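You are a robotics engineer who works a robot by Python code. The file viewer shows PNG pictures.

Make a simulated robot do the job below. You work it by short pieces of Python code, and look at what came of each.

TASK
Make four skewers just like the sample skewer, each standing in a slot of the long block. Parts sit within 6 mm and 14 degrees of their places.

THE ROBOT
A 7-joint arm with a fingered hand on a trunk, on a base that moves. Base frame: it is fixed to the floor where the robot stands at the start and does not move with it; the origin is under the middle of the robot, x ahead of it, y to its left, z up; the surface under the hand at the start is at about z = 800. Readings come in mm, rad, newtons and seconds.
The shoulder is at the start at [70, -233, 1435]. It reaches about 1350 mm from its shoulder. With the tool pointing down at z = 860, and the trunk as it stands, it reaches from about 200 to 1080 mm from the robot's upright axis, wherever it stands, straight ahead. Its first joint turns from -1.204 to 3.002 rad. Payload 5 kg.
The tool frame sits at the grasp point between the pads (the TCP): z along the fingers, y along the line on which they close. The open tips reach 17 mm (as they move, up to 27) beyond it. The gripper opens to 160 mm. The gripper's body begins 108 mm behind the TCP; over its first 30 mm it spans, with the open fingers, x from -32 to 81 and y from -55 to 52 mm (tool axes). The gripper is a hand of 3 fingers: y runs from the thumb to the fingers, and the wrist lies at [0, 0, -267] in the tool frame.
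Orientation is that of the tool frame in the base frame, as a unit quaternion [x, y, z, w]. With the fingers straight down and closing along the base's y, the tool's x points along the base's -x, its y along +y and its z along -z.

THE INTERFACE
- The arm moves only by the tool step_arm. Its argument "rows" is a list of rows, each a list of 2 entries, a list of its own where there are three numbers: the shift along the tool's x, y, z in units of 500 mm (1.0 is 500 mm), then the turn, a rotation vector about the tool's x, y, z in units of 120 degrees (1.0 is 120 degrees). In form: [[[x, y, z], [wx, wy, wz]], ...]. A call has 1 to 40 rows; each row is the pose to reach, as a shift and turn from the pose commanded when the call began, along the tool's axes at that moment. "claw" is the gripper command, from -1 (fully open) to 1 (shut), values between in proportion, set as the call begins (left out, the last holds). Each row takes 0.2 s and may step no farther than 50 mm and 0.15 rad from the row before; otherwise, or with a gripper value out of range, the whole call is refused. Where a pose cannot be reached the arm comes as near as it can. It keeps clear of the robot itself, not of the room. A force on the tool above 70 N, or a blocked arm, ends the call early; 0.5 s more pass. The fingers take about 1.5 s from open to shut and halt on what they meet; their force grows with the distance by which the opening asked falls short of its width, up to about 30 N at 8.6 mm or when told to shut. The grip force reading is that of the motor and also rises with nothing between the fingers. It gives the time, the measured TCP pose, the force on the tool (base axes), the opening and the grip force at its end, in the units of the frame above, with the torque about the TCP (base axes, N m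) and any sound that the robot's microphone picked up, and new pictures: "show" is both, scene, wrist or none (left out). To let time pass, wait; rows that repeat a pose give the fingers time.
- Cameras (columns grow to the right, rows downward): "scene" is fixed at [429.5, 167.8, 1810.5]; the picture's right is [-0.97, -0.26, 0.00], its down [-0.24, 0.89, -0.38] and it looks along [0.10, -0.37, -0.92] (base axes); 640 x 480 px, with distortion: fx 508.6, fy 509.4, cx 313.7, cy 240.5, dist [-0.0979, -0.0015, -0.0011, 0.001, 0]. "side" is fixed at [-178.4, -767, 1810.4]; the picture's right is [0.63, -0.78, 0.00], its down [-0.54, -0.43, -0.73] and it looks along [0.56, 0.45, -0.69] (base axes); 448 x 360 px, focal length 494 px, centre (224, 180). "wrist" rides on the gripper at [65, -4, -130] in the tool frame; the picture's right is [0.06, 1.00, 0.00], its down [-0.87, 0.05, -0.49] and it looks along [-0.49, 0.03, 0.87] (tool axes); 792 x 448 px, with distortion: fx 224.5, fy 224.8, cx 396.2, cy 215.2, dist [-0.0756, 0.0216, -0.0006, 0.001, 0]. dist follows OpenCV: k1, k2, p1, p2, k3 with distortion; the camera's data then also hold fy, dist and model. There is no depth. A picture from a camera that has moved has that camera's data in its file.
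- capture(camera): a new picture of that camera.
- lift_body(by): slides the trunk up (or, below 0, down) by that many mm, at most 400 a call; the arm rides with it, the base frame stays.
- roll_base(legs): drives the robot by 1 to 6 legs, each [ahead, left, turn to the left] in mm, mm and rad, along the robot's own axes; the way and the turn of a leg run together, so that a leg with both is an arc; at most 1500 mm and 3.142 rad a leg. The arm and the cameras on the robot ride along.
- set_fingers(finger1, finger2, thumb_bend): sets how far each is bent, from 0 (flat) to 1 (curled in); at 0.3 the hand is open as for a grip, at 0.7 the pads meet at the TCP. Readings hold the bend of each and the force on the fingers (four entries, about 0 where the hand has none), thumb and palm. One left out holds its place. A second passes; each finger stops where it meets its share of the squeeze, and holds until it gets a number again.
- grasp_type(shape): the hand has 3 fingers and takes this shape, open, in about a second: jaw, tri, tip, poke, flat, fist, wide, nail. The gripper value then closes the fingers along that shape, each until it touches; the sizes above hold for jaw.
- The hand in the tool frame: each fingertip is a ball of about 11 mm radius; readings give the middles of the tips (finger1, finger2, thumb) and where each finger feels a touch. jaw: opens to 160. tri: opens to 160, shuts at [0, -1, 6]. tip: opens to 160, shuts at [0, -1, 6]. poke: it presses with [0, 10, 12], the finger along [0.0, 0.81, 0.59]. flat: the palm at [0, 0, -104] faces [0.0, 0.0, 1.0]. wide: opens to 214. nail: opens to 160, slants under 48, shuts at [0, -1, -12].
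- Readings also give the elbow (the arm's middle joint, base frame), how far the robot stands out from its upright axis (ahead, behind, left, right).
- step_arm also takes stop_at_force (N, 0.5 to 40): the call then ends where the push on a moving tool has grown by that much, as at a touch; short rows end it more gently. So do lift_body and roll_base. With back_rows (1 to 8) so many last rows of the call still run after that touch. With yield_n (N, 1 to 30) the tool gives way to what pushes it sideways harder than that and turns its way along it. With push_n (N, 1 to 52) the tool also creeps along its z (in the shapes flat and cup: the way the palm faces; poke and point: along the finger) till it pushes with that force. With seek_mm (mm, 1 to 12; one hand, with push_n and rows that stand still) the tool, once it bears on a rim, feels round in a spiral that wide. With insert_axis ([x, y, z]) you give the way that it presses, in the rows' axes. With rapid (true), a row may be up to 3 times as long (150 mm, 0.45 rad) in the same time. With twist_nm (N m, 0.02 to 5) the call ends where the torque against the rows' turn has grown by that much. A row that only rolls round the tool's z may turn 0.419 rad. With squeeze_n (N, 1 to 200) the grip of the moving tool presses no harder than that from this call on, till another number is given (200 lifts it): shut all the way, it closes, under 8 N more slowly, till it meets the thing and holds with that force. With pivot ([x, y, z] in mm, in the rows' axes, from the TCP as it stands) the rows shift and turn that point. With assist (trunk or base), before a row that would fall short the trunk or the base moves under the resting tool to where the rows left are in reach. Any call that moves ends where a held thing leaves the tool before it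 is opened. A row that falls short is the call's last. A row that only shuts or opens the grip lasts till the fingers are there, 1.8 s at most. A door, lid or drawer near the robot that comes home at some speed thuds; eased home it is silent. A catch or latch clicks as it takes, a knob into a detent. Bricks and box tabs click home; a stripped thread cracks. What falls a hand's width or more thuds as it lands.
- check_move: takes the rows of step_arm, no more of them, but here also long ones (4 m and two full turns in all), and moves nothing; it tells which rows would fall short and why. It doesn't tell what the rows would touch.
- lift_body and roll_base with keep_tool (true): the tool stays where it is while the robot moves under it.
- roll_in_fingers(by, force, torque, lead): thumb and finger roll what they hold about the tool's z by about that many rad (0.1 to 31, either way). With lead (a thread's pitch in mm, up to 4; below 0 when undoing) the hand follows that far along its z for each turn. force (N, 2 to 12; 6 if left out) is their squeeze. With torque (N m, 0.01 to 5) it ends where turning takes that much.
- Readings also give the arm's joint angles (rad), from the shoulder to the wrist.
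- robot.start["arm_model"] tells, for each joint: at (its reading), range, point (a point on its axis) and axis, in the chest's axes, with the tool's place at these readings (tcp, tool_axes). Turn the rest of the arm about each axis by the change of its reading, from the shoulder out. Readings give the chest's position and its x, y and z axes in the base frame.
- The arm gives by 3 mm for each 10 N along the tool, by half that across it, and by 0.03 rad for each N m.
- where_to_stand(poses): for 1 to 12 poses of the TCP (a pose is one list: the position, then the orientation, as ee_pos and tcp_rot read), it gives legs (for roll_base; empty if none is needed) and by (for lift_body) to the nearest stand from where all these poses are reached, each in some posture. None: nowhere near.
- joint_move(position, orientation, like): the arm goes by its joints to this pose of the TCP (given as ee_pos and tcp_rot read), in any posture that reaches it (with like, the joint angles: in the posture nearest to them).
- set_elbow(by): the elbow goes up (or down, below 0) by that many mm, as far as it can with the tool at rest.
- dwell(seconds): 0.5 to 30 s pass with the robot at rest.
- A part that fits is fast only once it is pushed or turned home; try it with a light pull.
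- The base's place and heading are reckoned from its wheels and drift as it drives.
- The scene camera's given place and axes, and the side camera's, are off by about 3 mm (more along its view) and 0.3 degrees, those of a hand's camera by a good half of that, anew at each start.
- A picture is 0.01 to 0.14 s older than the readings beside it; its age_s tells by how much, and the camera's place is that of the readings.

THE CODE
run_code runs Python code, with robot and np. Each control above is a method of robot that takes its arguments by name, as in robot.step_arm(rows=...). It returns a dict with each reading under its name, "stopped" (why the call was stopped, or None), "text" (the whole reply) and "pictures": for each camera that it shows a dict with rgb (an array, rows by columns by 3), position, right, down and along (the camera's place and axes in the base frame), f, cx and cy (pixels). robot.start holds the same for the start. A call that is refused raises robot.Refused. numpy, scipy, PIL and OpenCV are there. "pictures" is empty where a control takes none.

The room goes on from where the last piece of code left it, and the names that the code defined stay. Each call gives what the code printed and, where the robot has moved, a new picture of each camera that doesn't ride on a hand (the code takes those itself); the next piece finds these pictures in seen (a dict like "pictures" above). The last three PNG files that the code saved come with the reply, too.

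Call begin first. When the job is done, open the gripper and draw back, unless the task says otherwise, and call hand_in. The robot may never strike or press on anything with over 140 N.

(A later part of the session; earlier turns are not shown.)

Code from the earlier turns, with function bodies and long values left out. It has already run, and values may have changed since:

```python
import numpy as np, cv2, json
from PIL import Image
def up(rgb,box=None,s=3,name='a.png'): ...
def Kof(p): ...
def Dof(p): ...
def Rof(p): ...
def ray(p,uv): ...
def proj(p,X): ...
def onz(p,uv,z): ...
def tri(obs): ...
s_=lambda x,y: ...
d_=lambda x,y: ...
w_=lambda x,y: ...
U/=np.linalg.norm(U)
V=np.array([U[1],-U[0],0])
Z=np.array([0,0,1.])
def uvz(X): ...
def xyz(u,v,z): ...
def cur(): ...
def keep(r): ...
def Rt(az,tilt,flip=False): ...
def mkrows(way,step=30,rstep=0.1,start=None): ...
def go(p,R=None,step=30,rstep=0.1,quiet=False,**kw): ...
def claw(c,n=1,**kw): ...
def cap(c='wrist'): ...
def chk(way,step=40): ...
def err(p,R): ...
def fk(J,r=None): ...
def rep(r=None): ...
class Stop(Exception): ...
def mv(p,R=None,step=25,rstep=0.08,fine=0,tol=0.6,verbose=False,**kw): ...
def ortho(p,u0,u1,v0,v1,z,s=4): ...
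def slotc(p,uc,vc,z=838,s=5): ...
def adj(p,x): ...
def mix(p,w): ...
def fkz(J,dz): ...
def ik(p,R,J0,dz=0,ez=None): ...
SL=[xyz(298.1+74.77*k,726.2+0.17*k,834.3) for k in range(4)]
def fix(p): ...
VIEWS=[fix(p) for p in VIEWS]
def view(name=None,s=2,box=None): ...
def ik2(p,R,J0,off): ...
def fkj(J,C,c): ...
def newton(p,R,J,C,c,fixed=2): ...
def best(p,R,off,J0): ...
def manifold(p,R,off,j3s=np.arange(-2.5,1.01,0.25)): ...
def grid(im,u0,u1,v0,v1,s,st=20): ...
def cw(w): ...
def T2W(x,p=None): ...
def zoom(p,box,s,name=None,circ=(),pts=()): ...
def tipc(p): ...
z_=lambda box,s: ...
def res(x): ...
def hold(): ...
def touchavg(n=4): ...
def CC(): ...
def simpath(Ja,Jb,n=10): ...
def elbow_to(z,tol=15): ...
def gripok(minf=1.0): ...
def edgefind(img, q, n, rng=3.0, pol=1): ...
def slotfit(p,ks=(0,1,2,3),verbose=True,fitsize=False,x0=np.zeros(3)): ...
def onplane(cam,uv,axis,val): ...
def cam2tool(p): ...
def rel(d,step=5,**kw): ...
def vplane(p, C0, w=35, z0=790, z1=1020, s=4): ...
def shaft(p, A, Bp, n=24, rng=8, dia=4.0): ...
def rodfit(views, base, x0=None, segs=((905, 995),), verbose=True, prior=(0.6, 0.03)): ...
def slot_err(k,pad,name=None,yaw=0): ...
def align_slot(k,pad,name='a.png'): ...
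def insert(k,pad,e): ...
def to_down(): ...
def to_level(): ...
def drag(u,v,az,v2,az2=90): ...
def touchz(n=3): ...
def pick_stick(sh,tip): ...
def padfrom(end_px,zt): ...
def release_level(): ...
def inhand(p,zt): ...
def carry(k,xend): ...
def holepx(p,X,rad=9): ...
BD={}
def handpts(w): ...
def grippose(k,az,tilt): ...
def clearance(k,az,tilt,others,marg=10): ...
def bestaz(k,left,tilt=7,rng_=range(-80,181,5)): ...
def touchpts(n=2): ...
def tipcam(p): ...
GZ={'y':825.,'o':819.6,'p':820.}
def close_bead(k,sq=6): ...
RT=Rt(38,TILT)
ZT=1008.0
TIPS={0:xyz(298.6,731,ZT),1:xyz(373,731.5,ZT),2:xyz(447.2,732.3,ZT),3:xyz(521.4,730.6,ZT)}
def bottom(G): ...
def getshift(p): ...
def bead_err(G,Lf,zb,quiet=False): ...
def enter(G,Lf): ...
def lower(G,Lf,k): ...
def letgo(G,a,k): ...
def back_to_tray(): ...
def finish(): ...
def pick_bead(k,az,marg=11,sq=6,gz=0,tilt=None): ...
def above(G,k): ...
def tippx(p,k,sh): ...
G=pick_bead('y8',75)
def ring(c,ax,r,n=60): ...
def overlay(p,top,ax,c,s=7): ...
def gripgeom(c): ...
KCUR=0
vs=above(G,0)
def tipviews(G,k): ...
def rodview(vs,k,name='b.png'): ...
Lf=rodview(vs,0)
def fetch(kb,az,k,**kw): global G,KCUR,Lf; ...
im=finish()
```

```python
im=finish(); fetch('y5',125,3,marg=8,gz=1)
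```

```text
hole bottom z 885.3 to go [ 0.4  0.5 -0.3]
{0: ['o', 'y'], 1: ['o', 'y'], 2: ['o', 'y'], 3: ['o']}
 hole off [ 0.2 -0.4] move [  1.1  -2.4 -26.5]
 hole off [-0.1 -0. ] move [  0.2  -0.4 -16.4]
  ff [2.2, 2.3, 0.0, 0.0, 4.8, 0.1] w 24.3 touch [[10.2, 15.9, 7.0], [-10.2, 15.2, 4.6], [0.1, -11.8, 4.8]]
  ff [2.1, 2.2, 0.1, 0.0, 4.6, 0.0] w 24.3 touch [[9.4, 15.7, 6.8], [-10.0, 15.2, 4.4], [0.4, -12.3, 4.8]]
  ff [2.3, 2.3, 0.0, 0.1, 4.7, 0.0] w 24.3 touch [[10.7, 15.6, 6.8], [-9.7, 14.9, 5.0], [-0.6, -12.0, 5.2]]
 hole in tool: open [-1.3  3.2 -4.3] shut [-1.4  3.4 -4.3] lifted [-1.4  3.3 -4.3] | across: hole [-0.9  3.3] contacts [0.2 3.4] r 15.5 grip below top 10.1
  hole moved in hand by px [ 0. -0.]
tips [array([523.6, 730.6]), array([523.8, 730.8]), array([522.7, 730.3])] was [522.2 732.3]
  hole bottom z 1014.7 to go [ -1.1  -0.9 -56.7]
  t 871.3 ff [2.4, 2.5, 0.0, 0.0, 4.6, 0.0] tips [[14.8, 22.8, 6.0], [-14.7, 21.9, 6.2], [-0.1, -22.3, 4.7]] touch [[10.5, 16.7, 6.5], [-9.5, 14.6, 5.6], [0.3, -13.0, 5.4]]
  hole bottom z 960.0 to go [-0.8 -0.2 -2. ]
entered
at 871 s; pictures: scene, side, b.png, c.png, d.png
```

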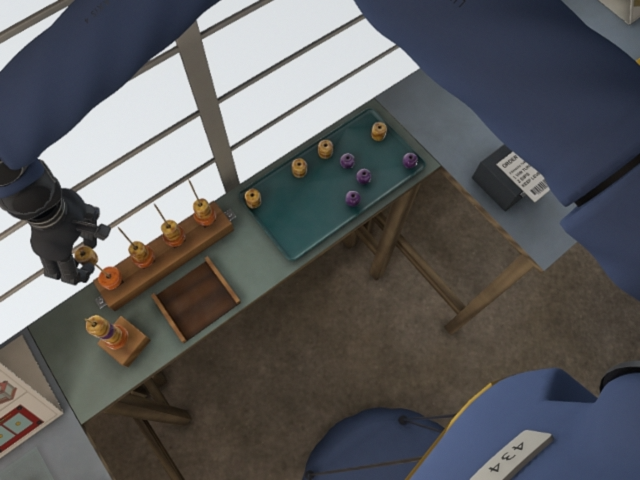

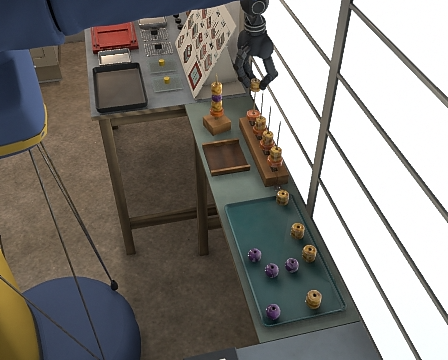

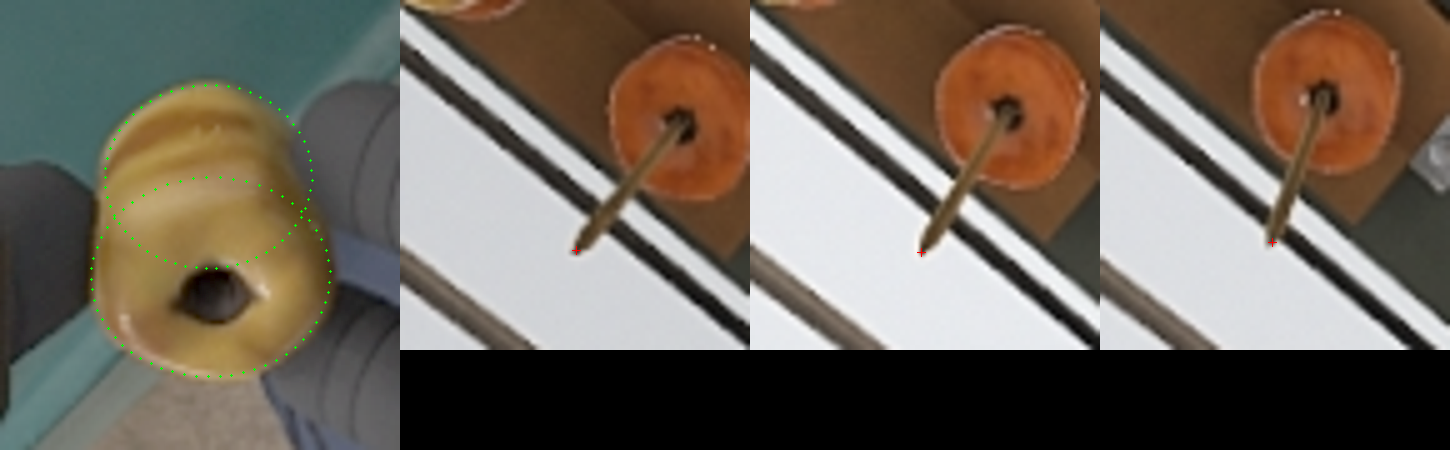

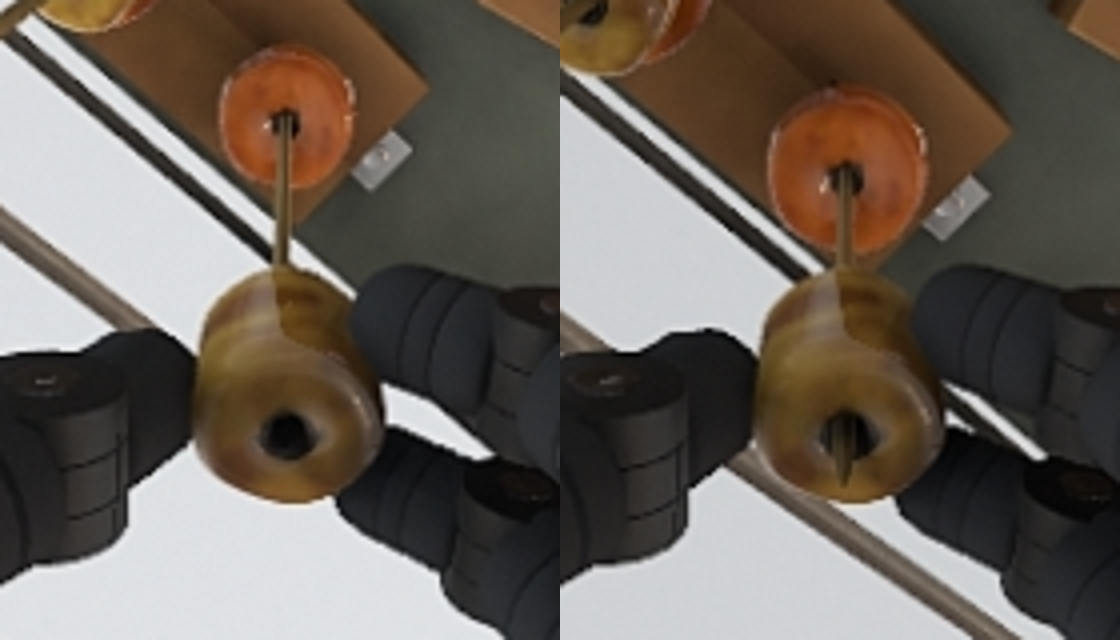

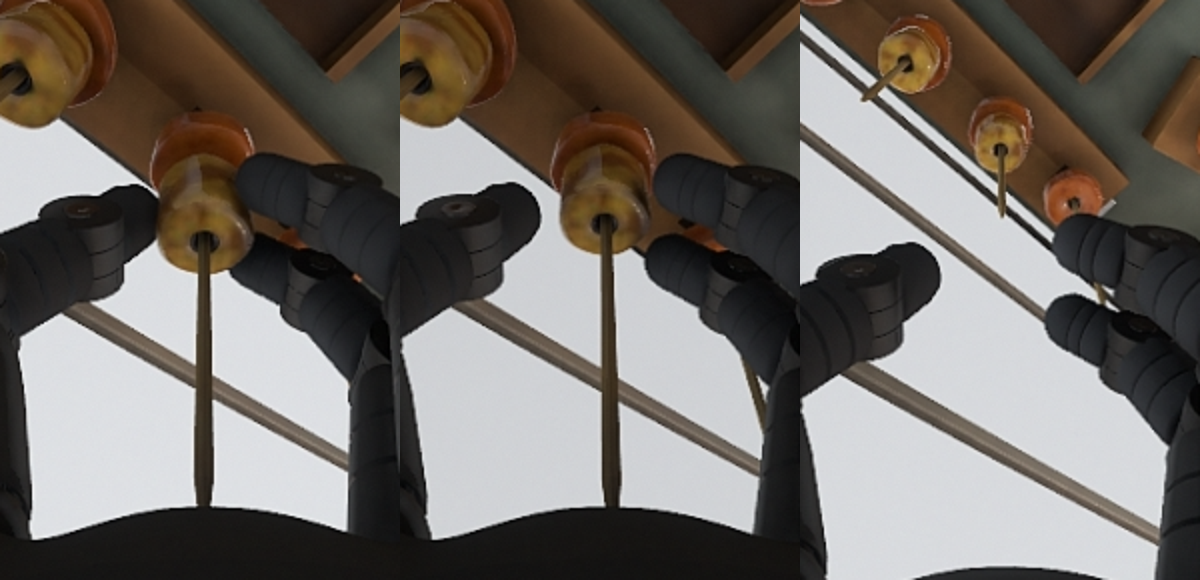

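```python
im=finish(); Image.fromarray(im).save('d.png')
GZ['p']=818.8
back_to_tray(); G=pick_bead('p2',15,marg=9,tilt=4)
Image.fromarray(np.hstack([overlay(VIEWS[-3],G['top'],G['ax'],'p'),overlay(VIEWS[-1],G['top'],G['ax'],'p')])).save('b.png')
```

```text
hole bottom z 882.8 to go [-1.2  0.7  0.7]
{0: ['o', 'y'], 1: ['o', 'y'], 2: ['o', 'y'], 3: ['o', 'y']}
 hole off [-0.5  0.5] move [  1.8  -1.5 -25.4]
Traceback (most recent call last):
  File "code85", line 4, in <module>
    back_to_tray(); G=pick_bead('p2',15,marg=9,tilt=4)
                      ~~~~~~~~~^^^^^^^^^^^^^^^^^^^^^^^
  File "code71", line 10, in pick_bead
    p=view(); uv=holepx(p,BD[k]); X=onz(p,uv,BD[k][2]); tc,Rc=cam2tool(p)
                                    ~~~^^^^^^^^^^^^^^^
  File "code2", line 14, in onz
    o,d=ray(p,uv); return o+d*(z-o[2])/d[2]
        ~~~^^^^^^
  File "code2", line 8, in ray
    n=cv2.undistortPointsIter(np.array(uv,float).reshape(1,1,2),Kof(p),Dof(p),None,None,(cv2.TERM_CRITERIA_COUNT|cv2.TERM_CRITERIA_EPS,100,1e-9)).ravel()
                              ~~~~~~~~~~~~~~~~~~~~~~~~~~^^^^^^^
ValueError: cannot reshape array of size 1 into shape (1,1,2)
at 894 s; pictures: scene, side, d.png
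```

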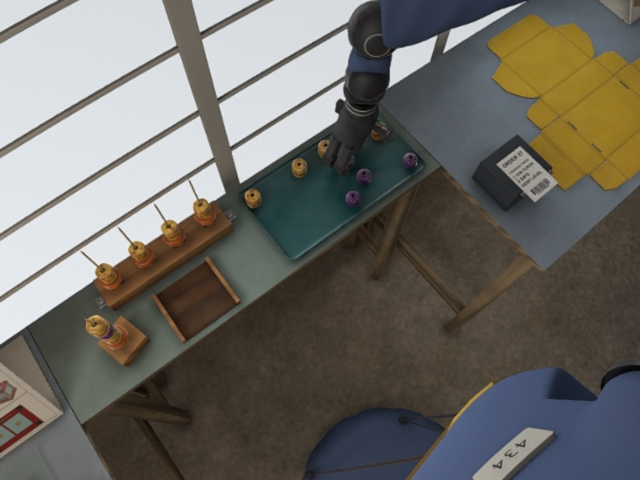

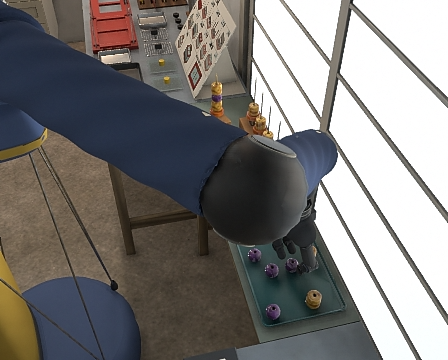

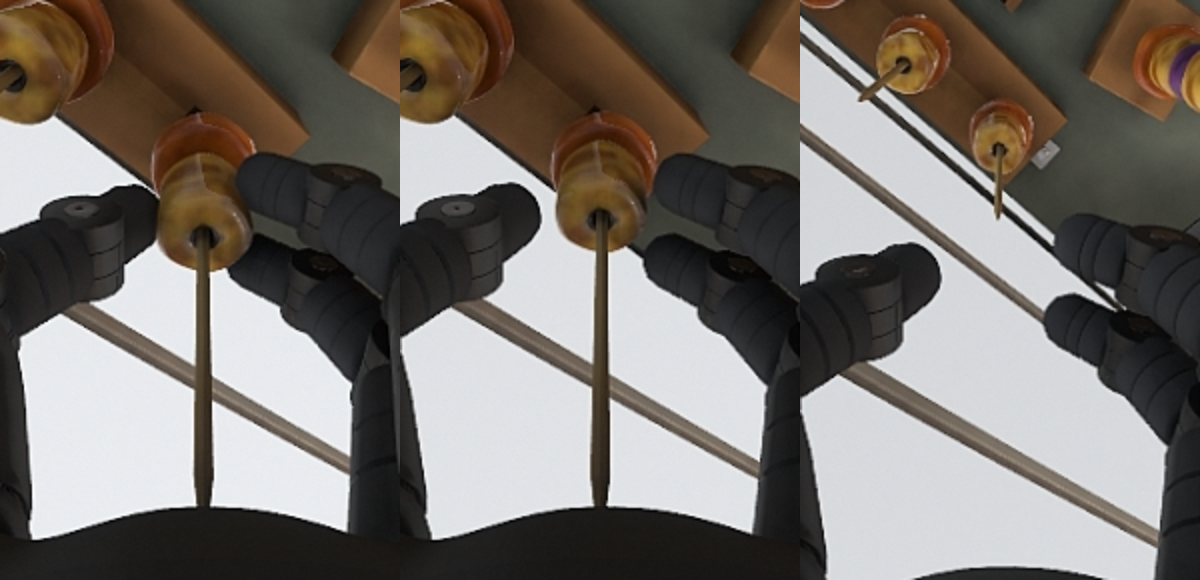

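```python
ims=[]
for pp in VIEWS[-2:]:
    c=proj(pp,BD['p2']).astype(int); z=zoom(pp,(c[0]-40,c[1]-40,c[0]+40,c[1]+40),7,pts=[proj(pp,BD['p2'])]); ims.append((255*(z/255.)**0.6).astype(np.uint8))
    print(pp['rgb'][c[1],c[0]-12:c[0]+13:2].tolist())
Image.fromarray(np.hstack(ims)).save('a.png')
```

```text
[[63, 51, 69], [63, 48, 69], [66, 51, 68], [42, 31, 36], [19, 13, 11], [3, 1, 2], [3, 1, 1], [3, 1, 1], [36, 31, 32], [62, 51, 62], [55, 40, 56], [60, 43, 60], [63, 45, 61]]
[[55, 40, 55], [55, 43, 56], [68, 60, 68], [32, 26, 26], [17, 13, 12], [4, 2, 2], [2, 2, 1], [2, 1, 1], [26, 24, 23], [38, 31, 35], [60, 51, 61], [59, 51, 62], [55, 44, 57]]
at 894 s; pictures: a.png
```

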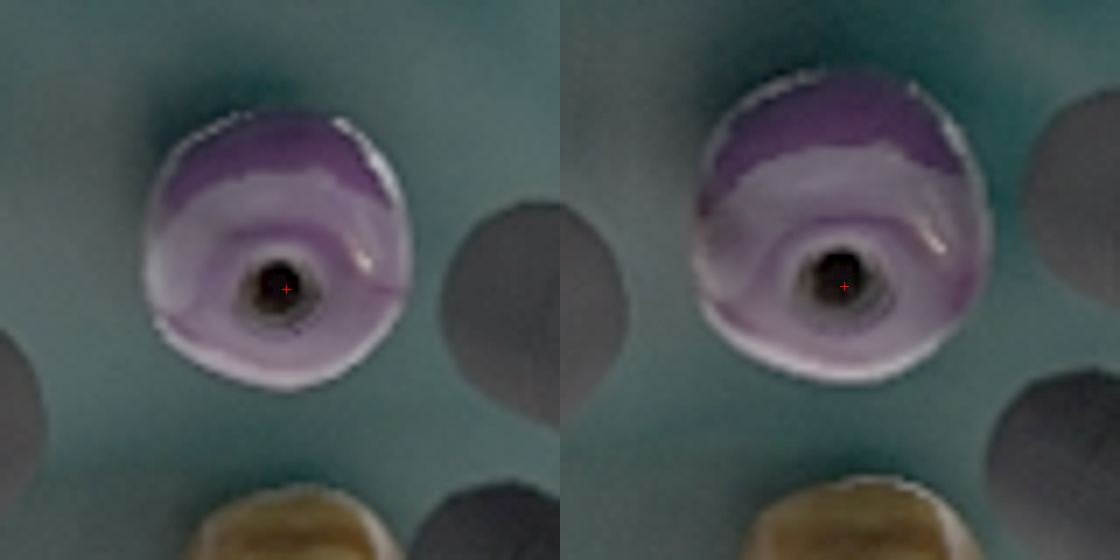

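```python
def holepx(p,X,rad=9):
    q=proj(p,X); sc=224.5/((np.array(X)-p['position'])@np.array(p['along'])); r=int(rad*sc)+1
    x0,y0=int(round(q[0])),int(round(q[1]))
    if x0-r<0 or y0-r<0 or x0+r>=792 or y0+r>=448: return None
    im=p['rgb'][y0-r:y0+r+1,x0-r:x0+r+1].astype(float); g=im.max(2)
    hi=np.percentile(g,70); lo=g.min(); m=(g<lo+0.47*(hi-lo)).astype(np.uint8)
    n,lab,st,cen=cv2.connectedComponentsWithStats(m)
    c=[i for i in range(1,n) if 8*sc*sc<st[i,4]<130*sc*sc]
    if not c: return None
    i=min(c,key=lambda i:np.linalg.norm(cen[i]-r))
    return cen[i]+[x0-r,y0-r]
G=pick_bead('p2',15,marg=9,tilt=4)
Image.fromarray(np.hstack([overlay(VIEWS[-3],G['top'],G['ax'],'p'),overlay(VIEWS[-1],G['top'],G['ax'],'p')])).save('b.png')
```

```text
hole off [ 0.  -0.5] move [ -1.9   0.3 -25.9]
 hole off [ 0.1 -0.7] move [  0.8   1.  -19.9]
  ff [3.3, 2.4, 0.0, 0.0, 6.0, 0.0] w 20.8 touch [[10.9, 15.0, 6.8], [-8.8, 14.9, 5.6], [-0.7, -12.1, 5.3]]
  ff [3.3, 2.5, 0.1, 0.1, 6.1, 0.0] w 20.8 touch [[10.9, 15.2, 6.9], [-9.2, 14.4, 5.6], [-0.9, -12.2, 4.8]]
  ff [3.3, 2.4, 0.1, 0.0, 6.0, 0.0] w 20.8 touch [[11.4, 15.6, 6.8], [-9.4, 15.4, 6.2], [-0.8, -11.8, 5.1]]
 hole in tool: open [ 0.3  4.3 -6.1] shut [-0.7  4.2 -4.7] lifted [-0.7  4.1 -4.7] | across: hole [-0.4  4.1] contacts [0.7 3.8] r 15.7 grip below top 10.8
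at 906 s; pictures: scene, side, a.png, b.png
```

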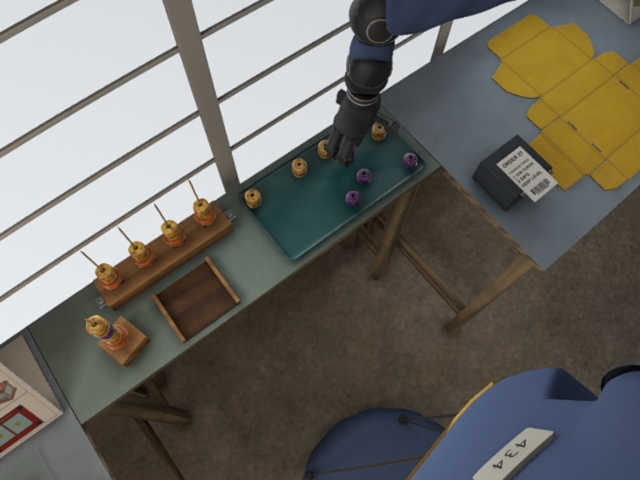

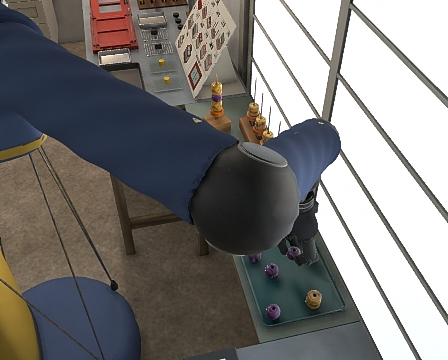

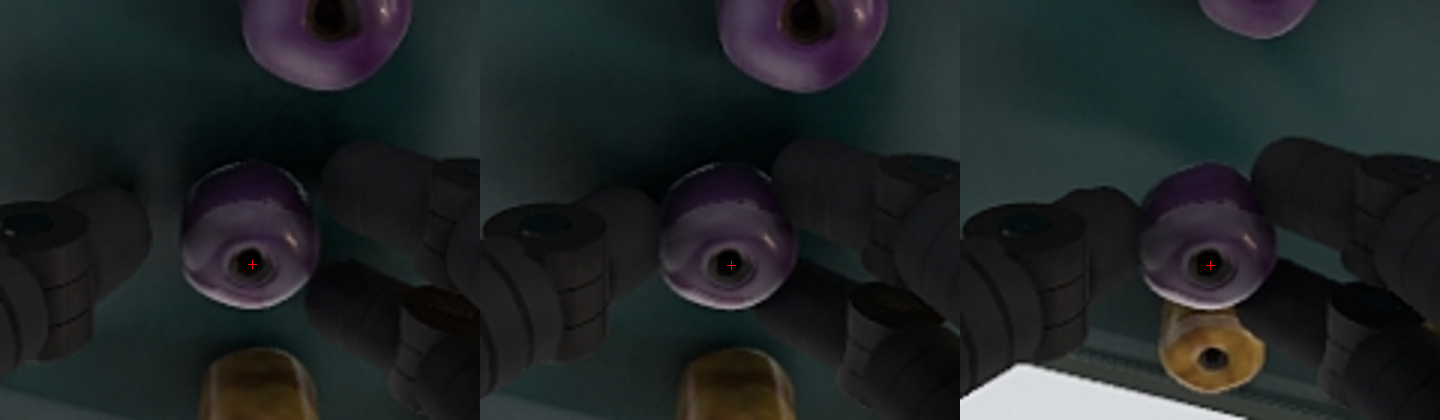

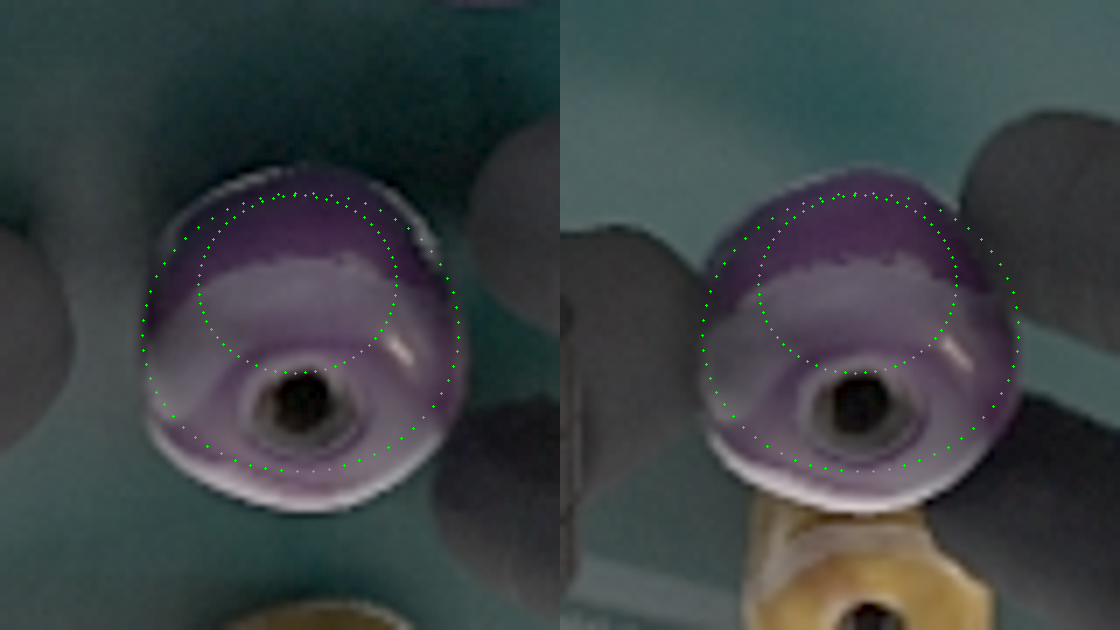

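```python
KCUR=0; vs=above(G,0); Lf=rodview(vs,0); enter(G,Lf)
```

```text
hole moved in hand by px [-2.   0.2]
tips [array([297.9, 731.2]), array([298. , 730.5]), array([298. , 730.5])] was [298.6 730.5]
  hole bottom z 1015.5 to go [ -0.2  -0.5 -50.5]
  t 922.4 ff [3.8, 2.7, 0.1, 0.0, 6.0, 0.1] tips [[14.8, 22.6, 6.8], [-14.8, 21.5, 6.1], [-0.7, -21.7, 4.7]] touch [[10.6, 14.4, 6.9], [-9.4, 14.0, 5.8], [-1.4, -13.2, 4.7]]
  hole bottom z 965.1 to go [-0.3 -0.2 -0.1]
entered
at 922 s; pictures: scene, side, b.png, c.png
```

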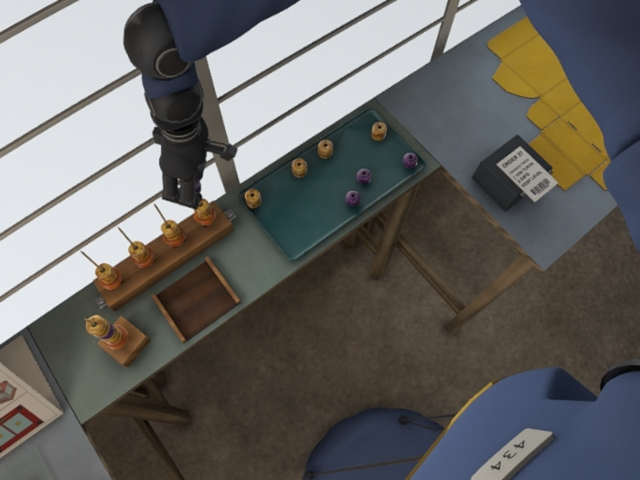

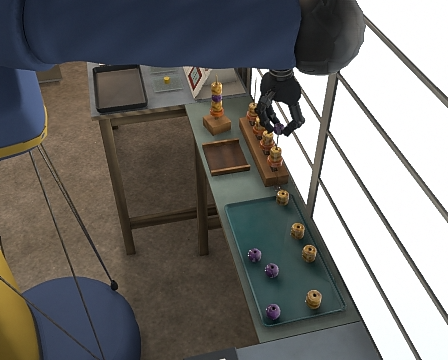

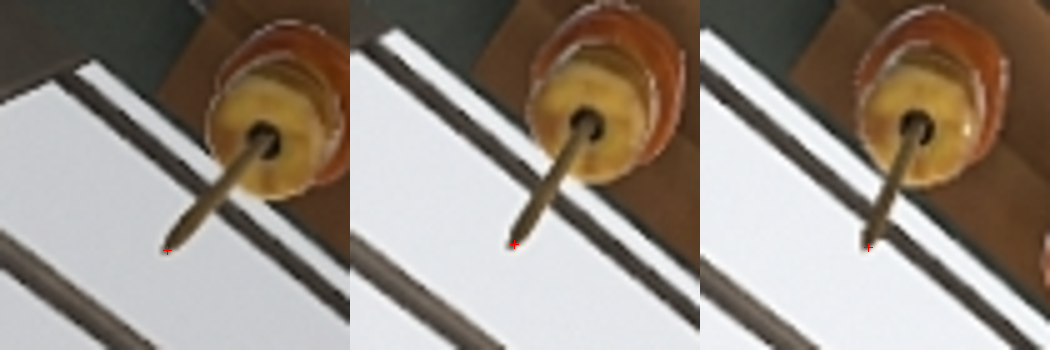

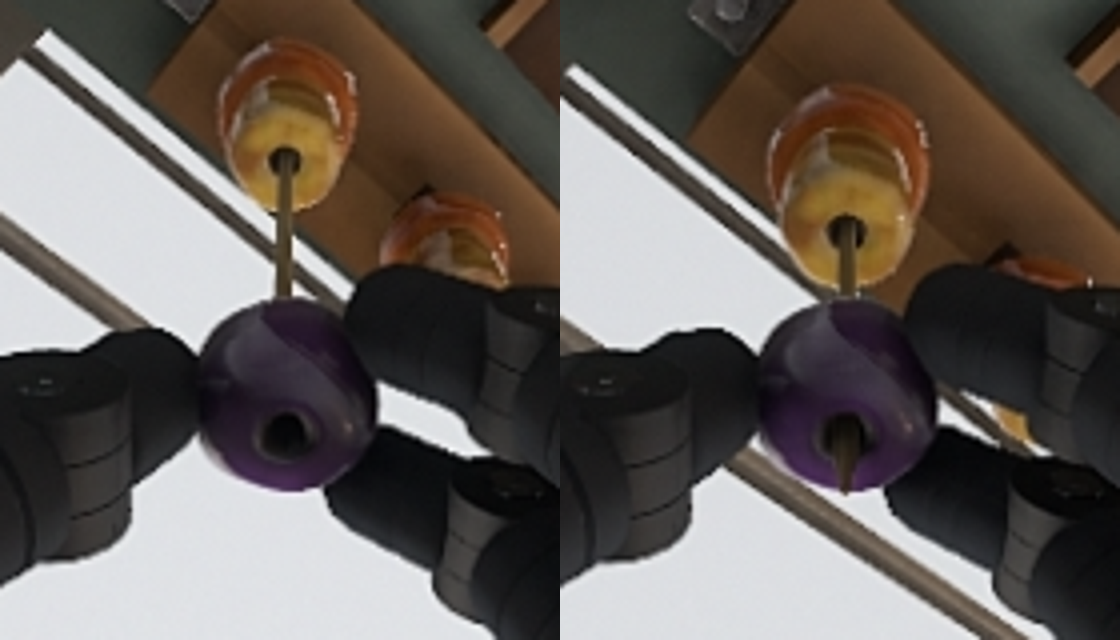

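```python
def tipviews(G,k):
    t=TIPS[k]+72*Z-RT@bottom(G); vs=[]
    for off in (65*U-22*V,50*U-22*V,35*U-10*V):
        mv(t+off,RT,step=25); p=view(); vs.append((p,getshift(p)))
    mv(t,RT,step=25); p=view(); gripok()
    uv=holepx(tipcam(p),G['top']); print('  hole moved in hand by px',None if uv is None else uv-G['uv'])
    if uv is None or abs(uv[1]-G['uv'][1])>2.0 or abs(uv[0]-G['uv'][0])>3.5: view('a.png'); raise Stop('bead moved in the hand')
    G['top']=G['top']+[0,0.65*(uv[0]-G['uv'][0]),0]; G['uv']=np.array([uv[0],G['uv'][1]])
    return vs
im=finish(); fetch('p3',90,1,marg=9,tilt=4)
```

```text
hole bottom z 909.6 to go [-0.8  0.2  0.4]
{0: ['o', 'y', 'p'], 1: ['o', 'y'], 2: ['o', 'y'], 3: ['o', 'y']}
 hole off [-0.   0.3] move [ -1.3   0.8 -29.9]
 hole off [-0.8  0.3] move [ -1.2  -0.5 -17.5]
  ff [3.2, 3.0, 0.0, 0.0, 6.4, 0.0] w 20.9 touch [[11.0, 13.8, 6.6], [-9.4, 15.4, 6.2], [-0.6, -11.8, 5.1]]
  ff [3.4, 3.0, 0.0, 0.0, 6.4, 0.1] w 20.9 touch [[10.4, 13.8, 6.1], [-8.5, 15.3, 6.4], [-1.0, -11.8, 4.9]]
  ff [3.4, 2.9, 0.0, 0.0, 6.4, 0.0] w 20.9 touch [[11.0, 14.0, 6.1], [-8.9, 14.8, 5.8], [-0.8, -12.4, 4.6]]
 hole in tool: open [-2.   4.2 -5.4] shut [-1.7  2.6 -5.3] lifted [-1.8  2.6 -5.3] | across: hole [-1.4  2.5] contacts [0.1 2.8] r 15.2 grip below top 10.9
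  hole moved in hand by px [ 1.1 -0.6]
tips [array([374. , 727.2]), array([373. , 727.8]), array([372.7, 727.7])] was [374.1 729.4]
  hole bottom z 1015.4 to go [ -0.3  -2.1 -50.4]
  t 970.8 ff [3.3, 3.0, 0.1, 0.1, 6.1, 0.0] tips [[14.4, 21.8, 6.1], [-14.7, 20.5, 6.4], [0.0, -21.7, 5.7]] touch [[10.5, 14.4, 6.5], [-8.8, 15.6, 6.4], [-0.9, -12.1, 5.6]]
  hole bottom z 964.4 to go [-0.3 -1.1  0.6]
entered
at 971 s; pictures: scene, side, b.png, c.png, d.png
```

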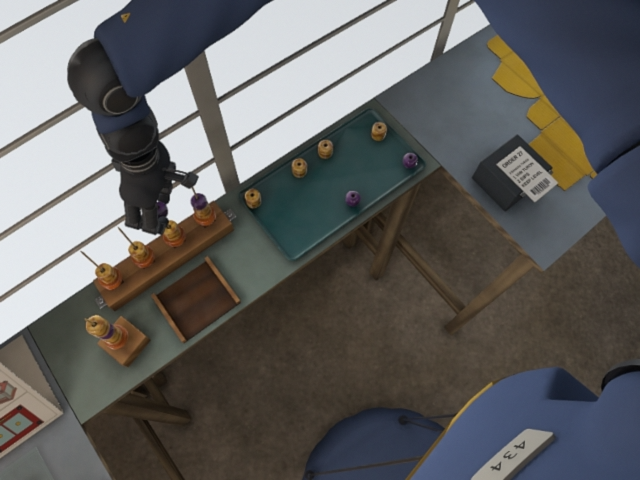

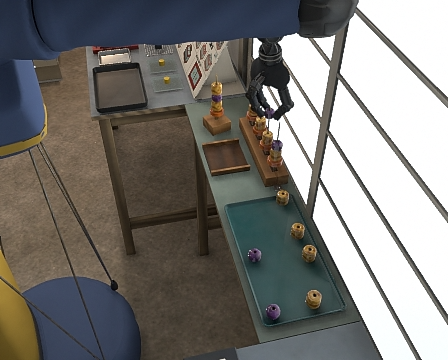

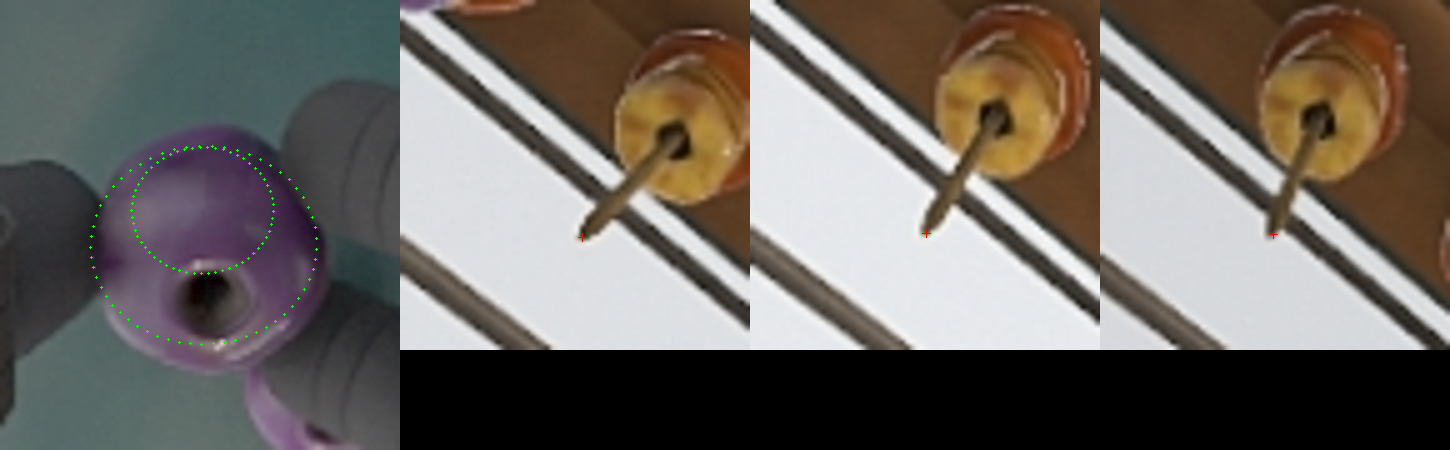

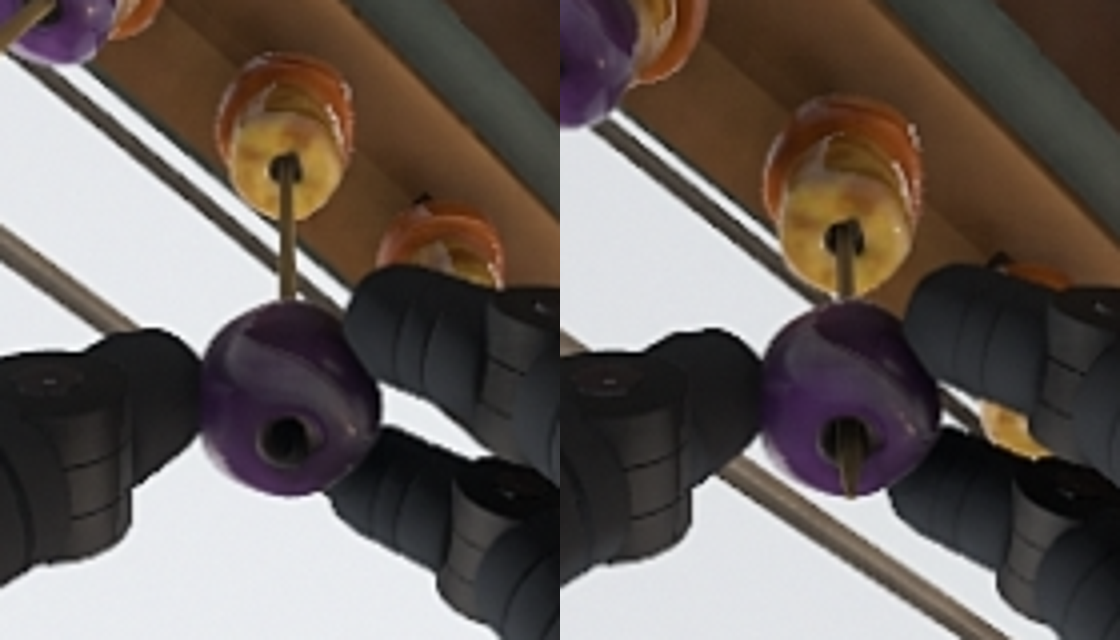

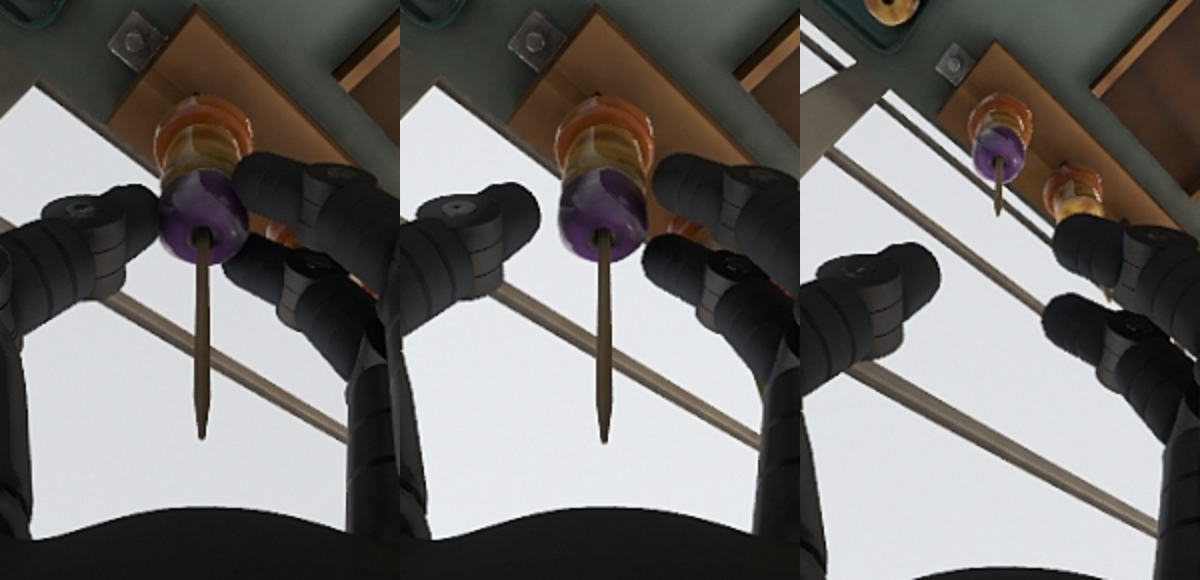

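```python
im=finish(); fetch('p1',-5,2,marg=9,tilt=4)
```

```text
hole bottom z 910.4 to go [-0.7 -0.4 -0.4]
{0: ['o', 'y', 'p'], 1: ['o', 'y', 'p'], 2: ['o', 'y'], 3: ['o', 'y']}
 hole off [-0.8 -0.1] move [ -1.3  -0.4 -27.9]
 hole off [-0.5  0.8] move [  0.8  -0.4 -17.8]
  ff [4.0, 1.7, 0.0, 0.0, 5.6, 0.0] w 22.5 touch [[11.6, 15.8, 6.4], [-7.3, 16.2, 6.1], [1.2, -11.7, 5.1]]
  ff [4.2, 2.1, 0.0, 0.0, 6.3, 0.0] w 22.3 touch [[12.0, 16.4, 6.2], [-8.4, 15.9, 6.7], [1.0, -11.9, 4.8]]
  ff [4.3, 2.1, 0.1, 0.1, 6.2, 0.0] w 22.3 touch [[11.8, 16.2, 6.3], [-7.5, 15.8, 6.0], [1.0, -12.0, 4.8]]
 hole in tool: open [-0.2  3.5 -4.7] shut [-0.1  4.1 -4.5] lifted [-0.   4.4 -4.5] | across: hole [0.3 4.4] contacts [2.  3.6] r 15.7 grip below top 10.2
  hole moved in hand by px [-0.3 -0.2]
tips [array([447.6, 728.8]), array([448.8, 727.7]), array([447.7, 729.1])] was [448.  730.3]
  hole bottom z 1015.5 to go [  0.6  -1.2 -50.5]
  t 1019.3 ff [4.4, 2.3, 0.1, 0.0, 6.0, 0.0] tips [[14.7, 24.4, 6.8], [-14.7, 20.1, 5.4], [-0.2, -22.1, 4.7]] touch [[12.2, 15.8, 6.0], [-8.1, 15.5, 4.7], [1.6, -12.0, 5.3]]
  hole bottom z 965.1 to go [ 0.9 -0.3 -0.1]
entered
at 1019 s; pictures: scene, side, b.png, c.png, d.png
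```

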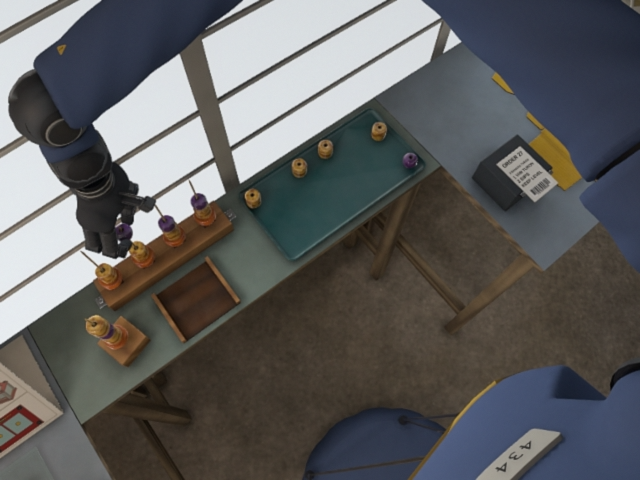

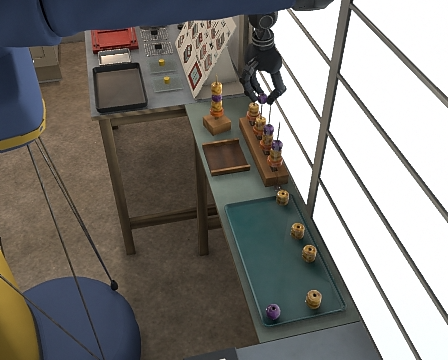

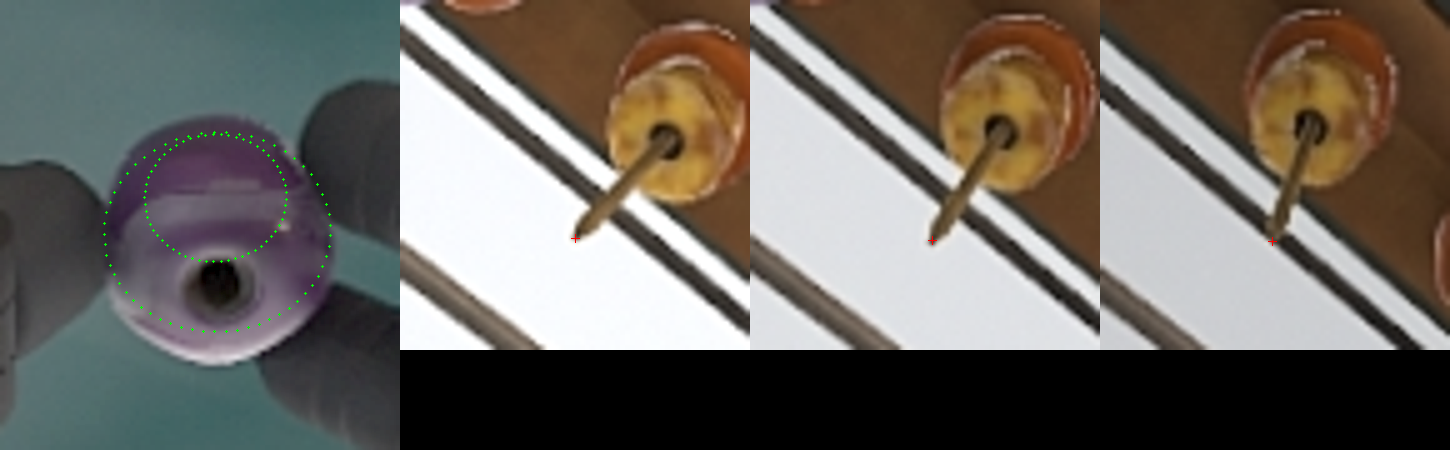

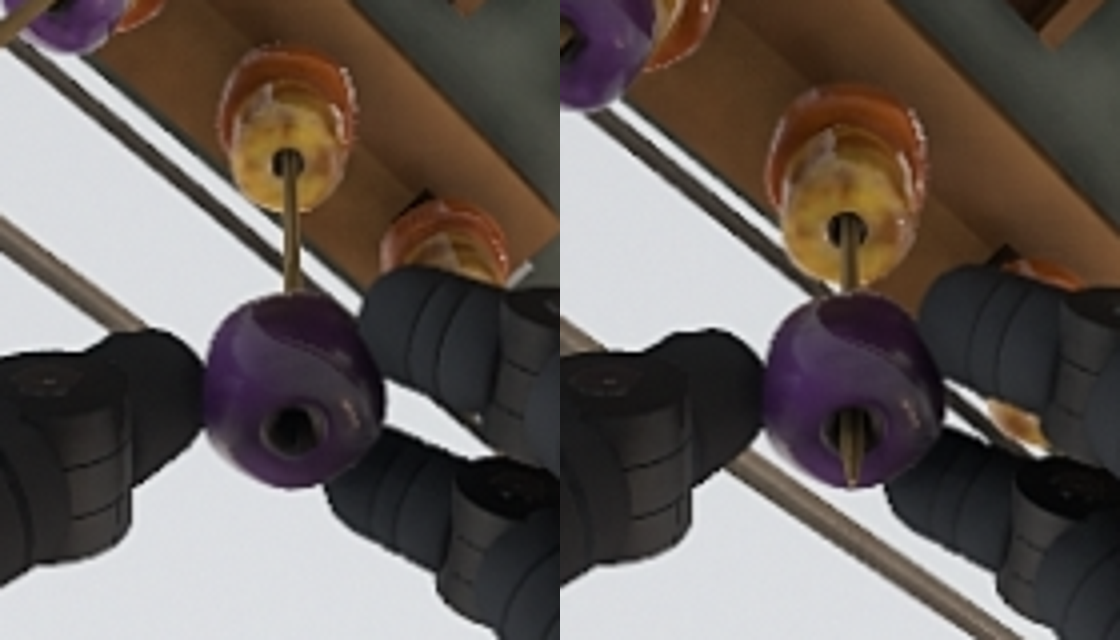

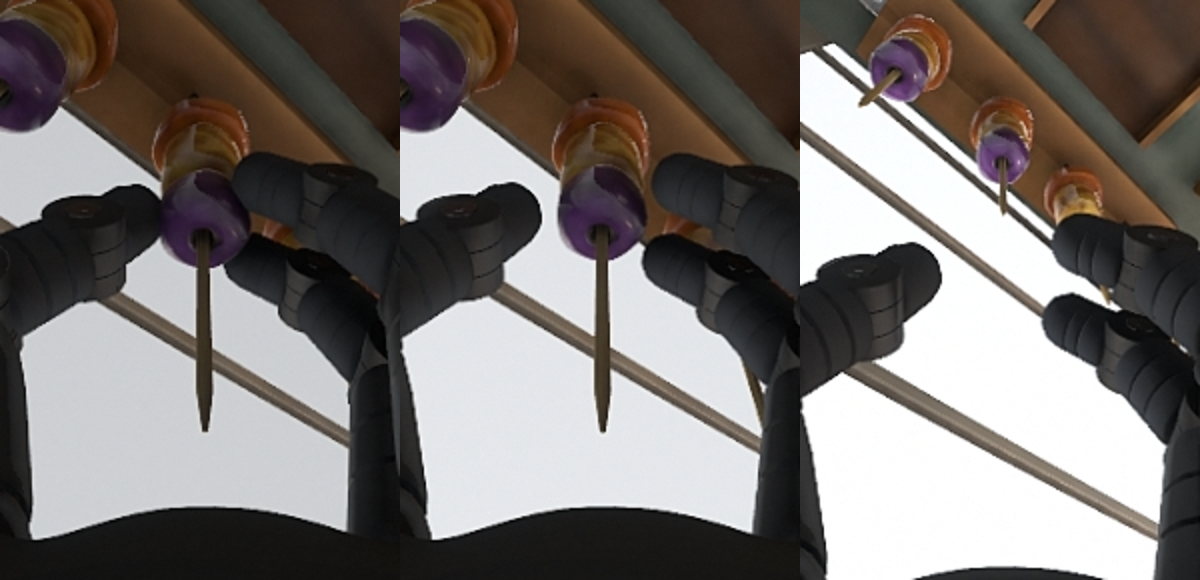

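```python
im=finish(); Image.fromarray(im).save('d.png')
sc=[(round(clearance('p4',az,4,['y6'],5)[1],1),az) for az in range(-70,181,5)]; print(sorted(sc)[::-1][:12])
az=max(sc)[1]
back_to_tray(); G=pick_bead('p4',az,marg=5,tilt=4,gz=1.5)
```

```text
hole bottom z 909.5 to go [0.1 1.3 0.5]
{0: ['o', 'y', 'p'], 1: ['o', 'y', 'p'], 2: ['o', 'y', 'p'], 3: ['o', 'y']}
[(np.float64(-0.5), 100), (np.float64(-0.9), 105), (np.float64(-1.3), 95), (np.float64(-1.6), 110), (np.float64(-1.8), 90), (np.float64(-1.8), -45), (np.float64(-2.0), 180), (np.float64(-2.0), 115), (np.float64(-2.0), -50), (np.float64(-2.1), 85), (np.float64(-2.1), -40), (np.float64(-2.2), 175)]
 hole off [-1.7  0.2] move [  0.5  -0.3 -25.8]
 hole off [-1.2 -0.5] move [  0.3  -0.7 -18.6]
  ff [2.8, 2.1, 0.0, 0.0, 5.0, 0.0] w 21.2 touch [[10.5, 14.8, 7.2], [-9.1, 15.6, 5.4], [-1.2, -11.5, 4.9]]
  ff [3.2, 2.7, 0.0, 0.0, 6.0, 0.1] w 21.9 touch [[10.5, 15.0, 6.2], [-9.6, 14.0, 6.3], [-1.6, -13.2, 5.1]]
  ff [3.3, 2.7, 0.1, 0.1, 6.0, 0.0] w 21.9 touch [[11.0, 15.0, 5.9], [-8.9, 14.2, 6.1], [-1.2, -13.6, 4.8]]
 hole in tool: open [-0.8  2.9 -3.1] shut [-0.9  2.5 -3.4] lifted [-1.2  2.2 -3.4] | across: hole [-0.9  2.2] contacts [1.1 2.1] r 15.9 grip below top 9.1
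at 1048 s; pictures: scene, side, d.png, a.png
```

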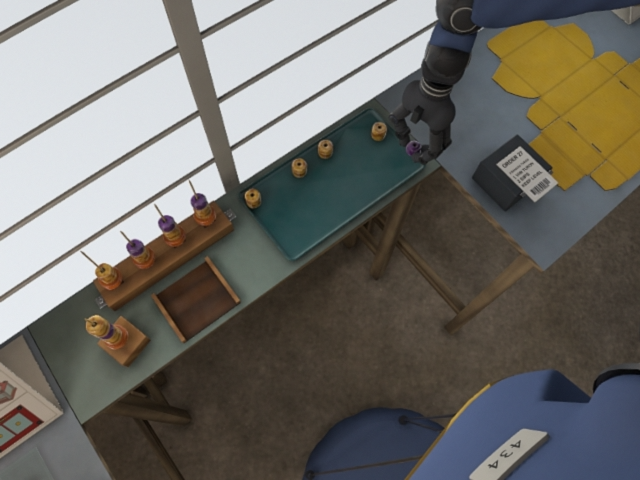

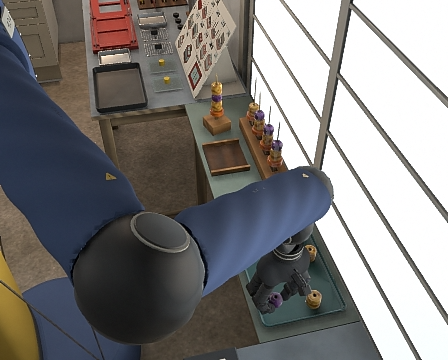

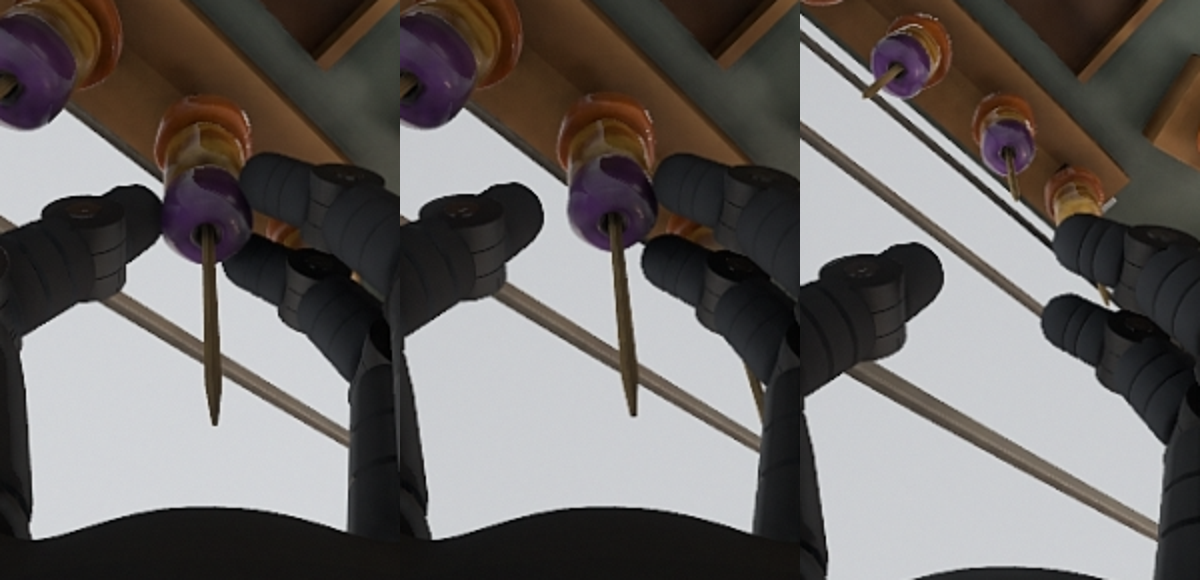

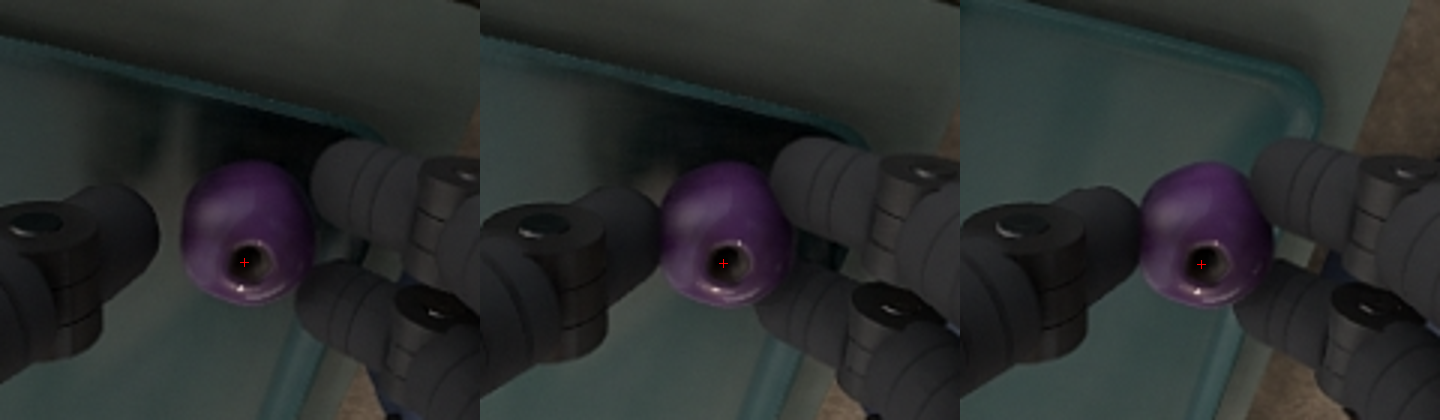

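```python
KCUR=3; vs=above(G,3); Lf=rodview(vs,3); print(G['top']); enter(G,Lf)
```

```text
hole moved in hand by px [1.7 0.1]
tips [array([523.7, 729.5]), array([523.2, 729. ]), array([523.2, 729.7])] was [523.4 730.6]
[-1.2  3.3 -3.4]
  hole bottom z 1015.2 to go [ -0.4  -0.4 -50.2]
  t 1067.4 ff [3.3, 2.4, 0.0, 0.0, 5.3, 0.0] tips [[15.2, 21.7, 6.4], [-15.3, 20.4, 5.5], [-0.4, -22.3, 5.1]] touch [[10.5, 14.1, 6.9], [-8.9, 13.5, 6.2], [-0.4, -12.1, 4.2]]
  hole bottom z 965.2 to go [-0.2  0.3 -0.2]
entered
at 1067 s; pictures: scene, side, b.png, c.png
```

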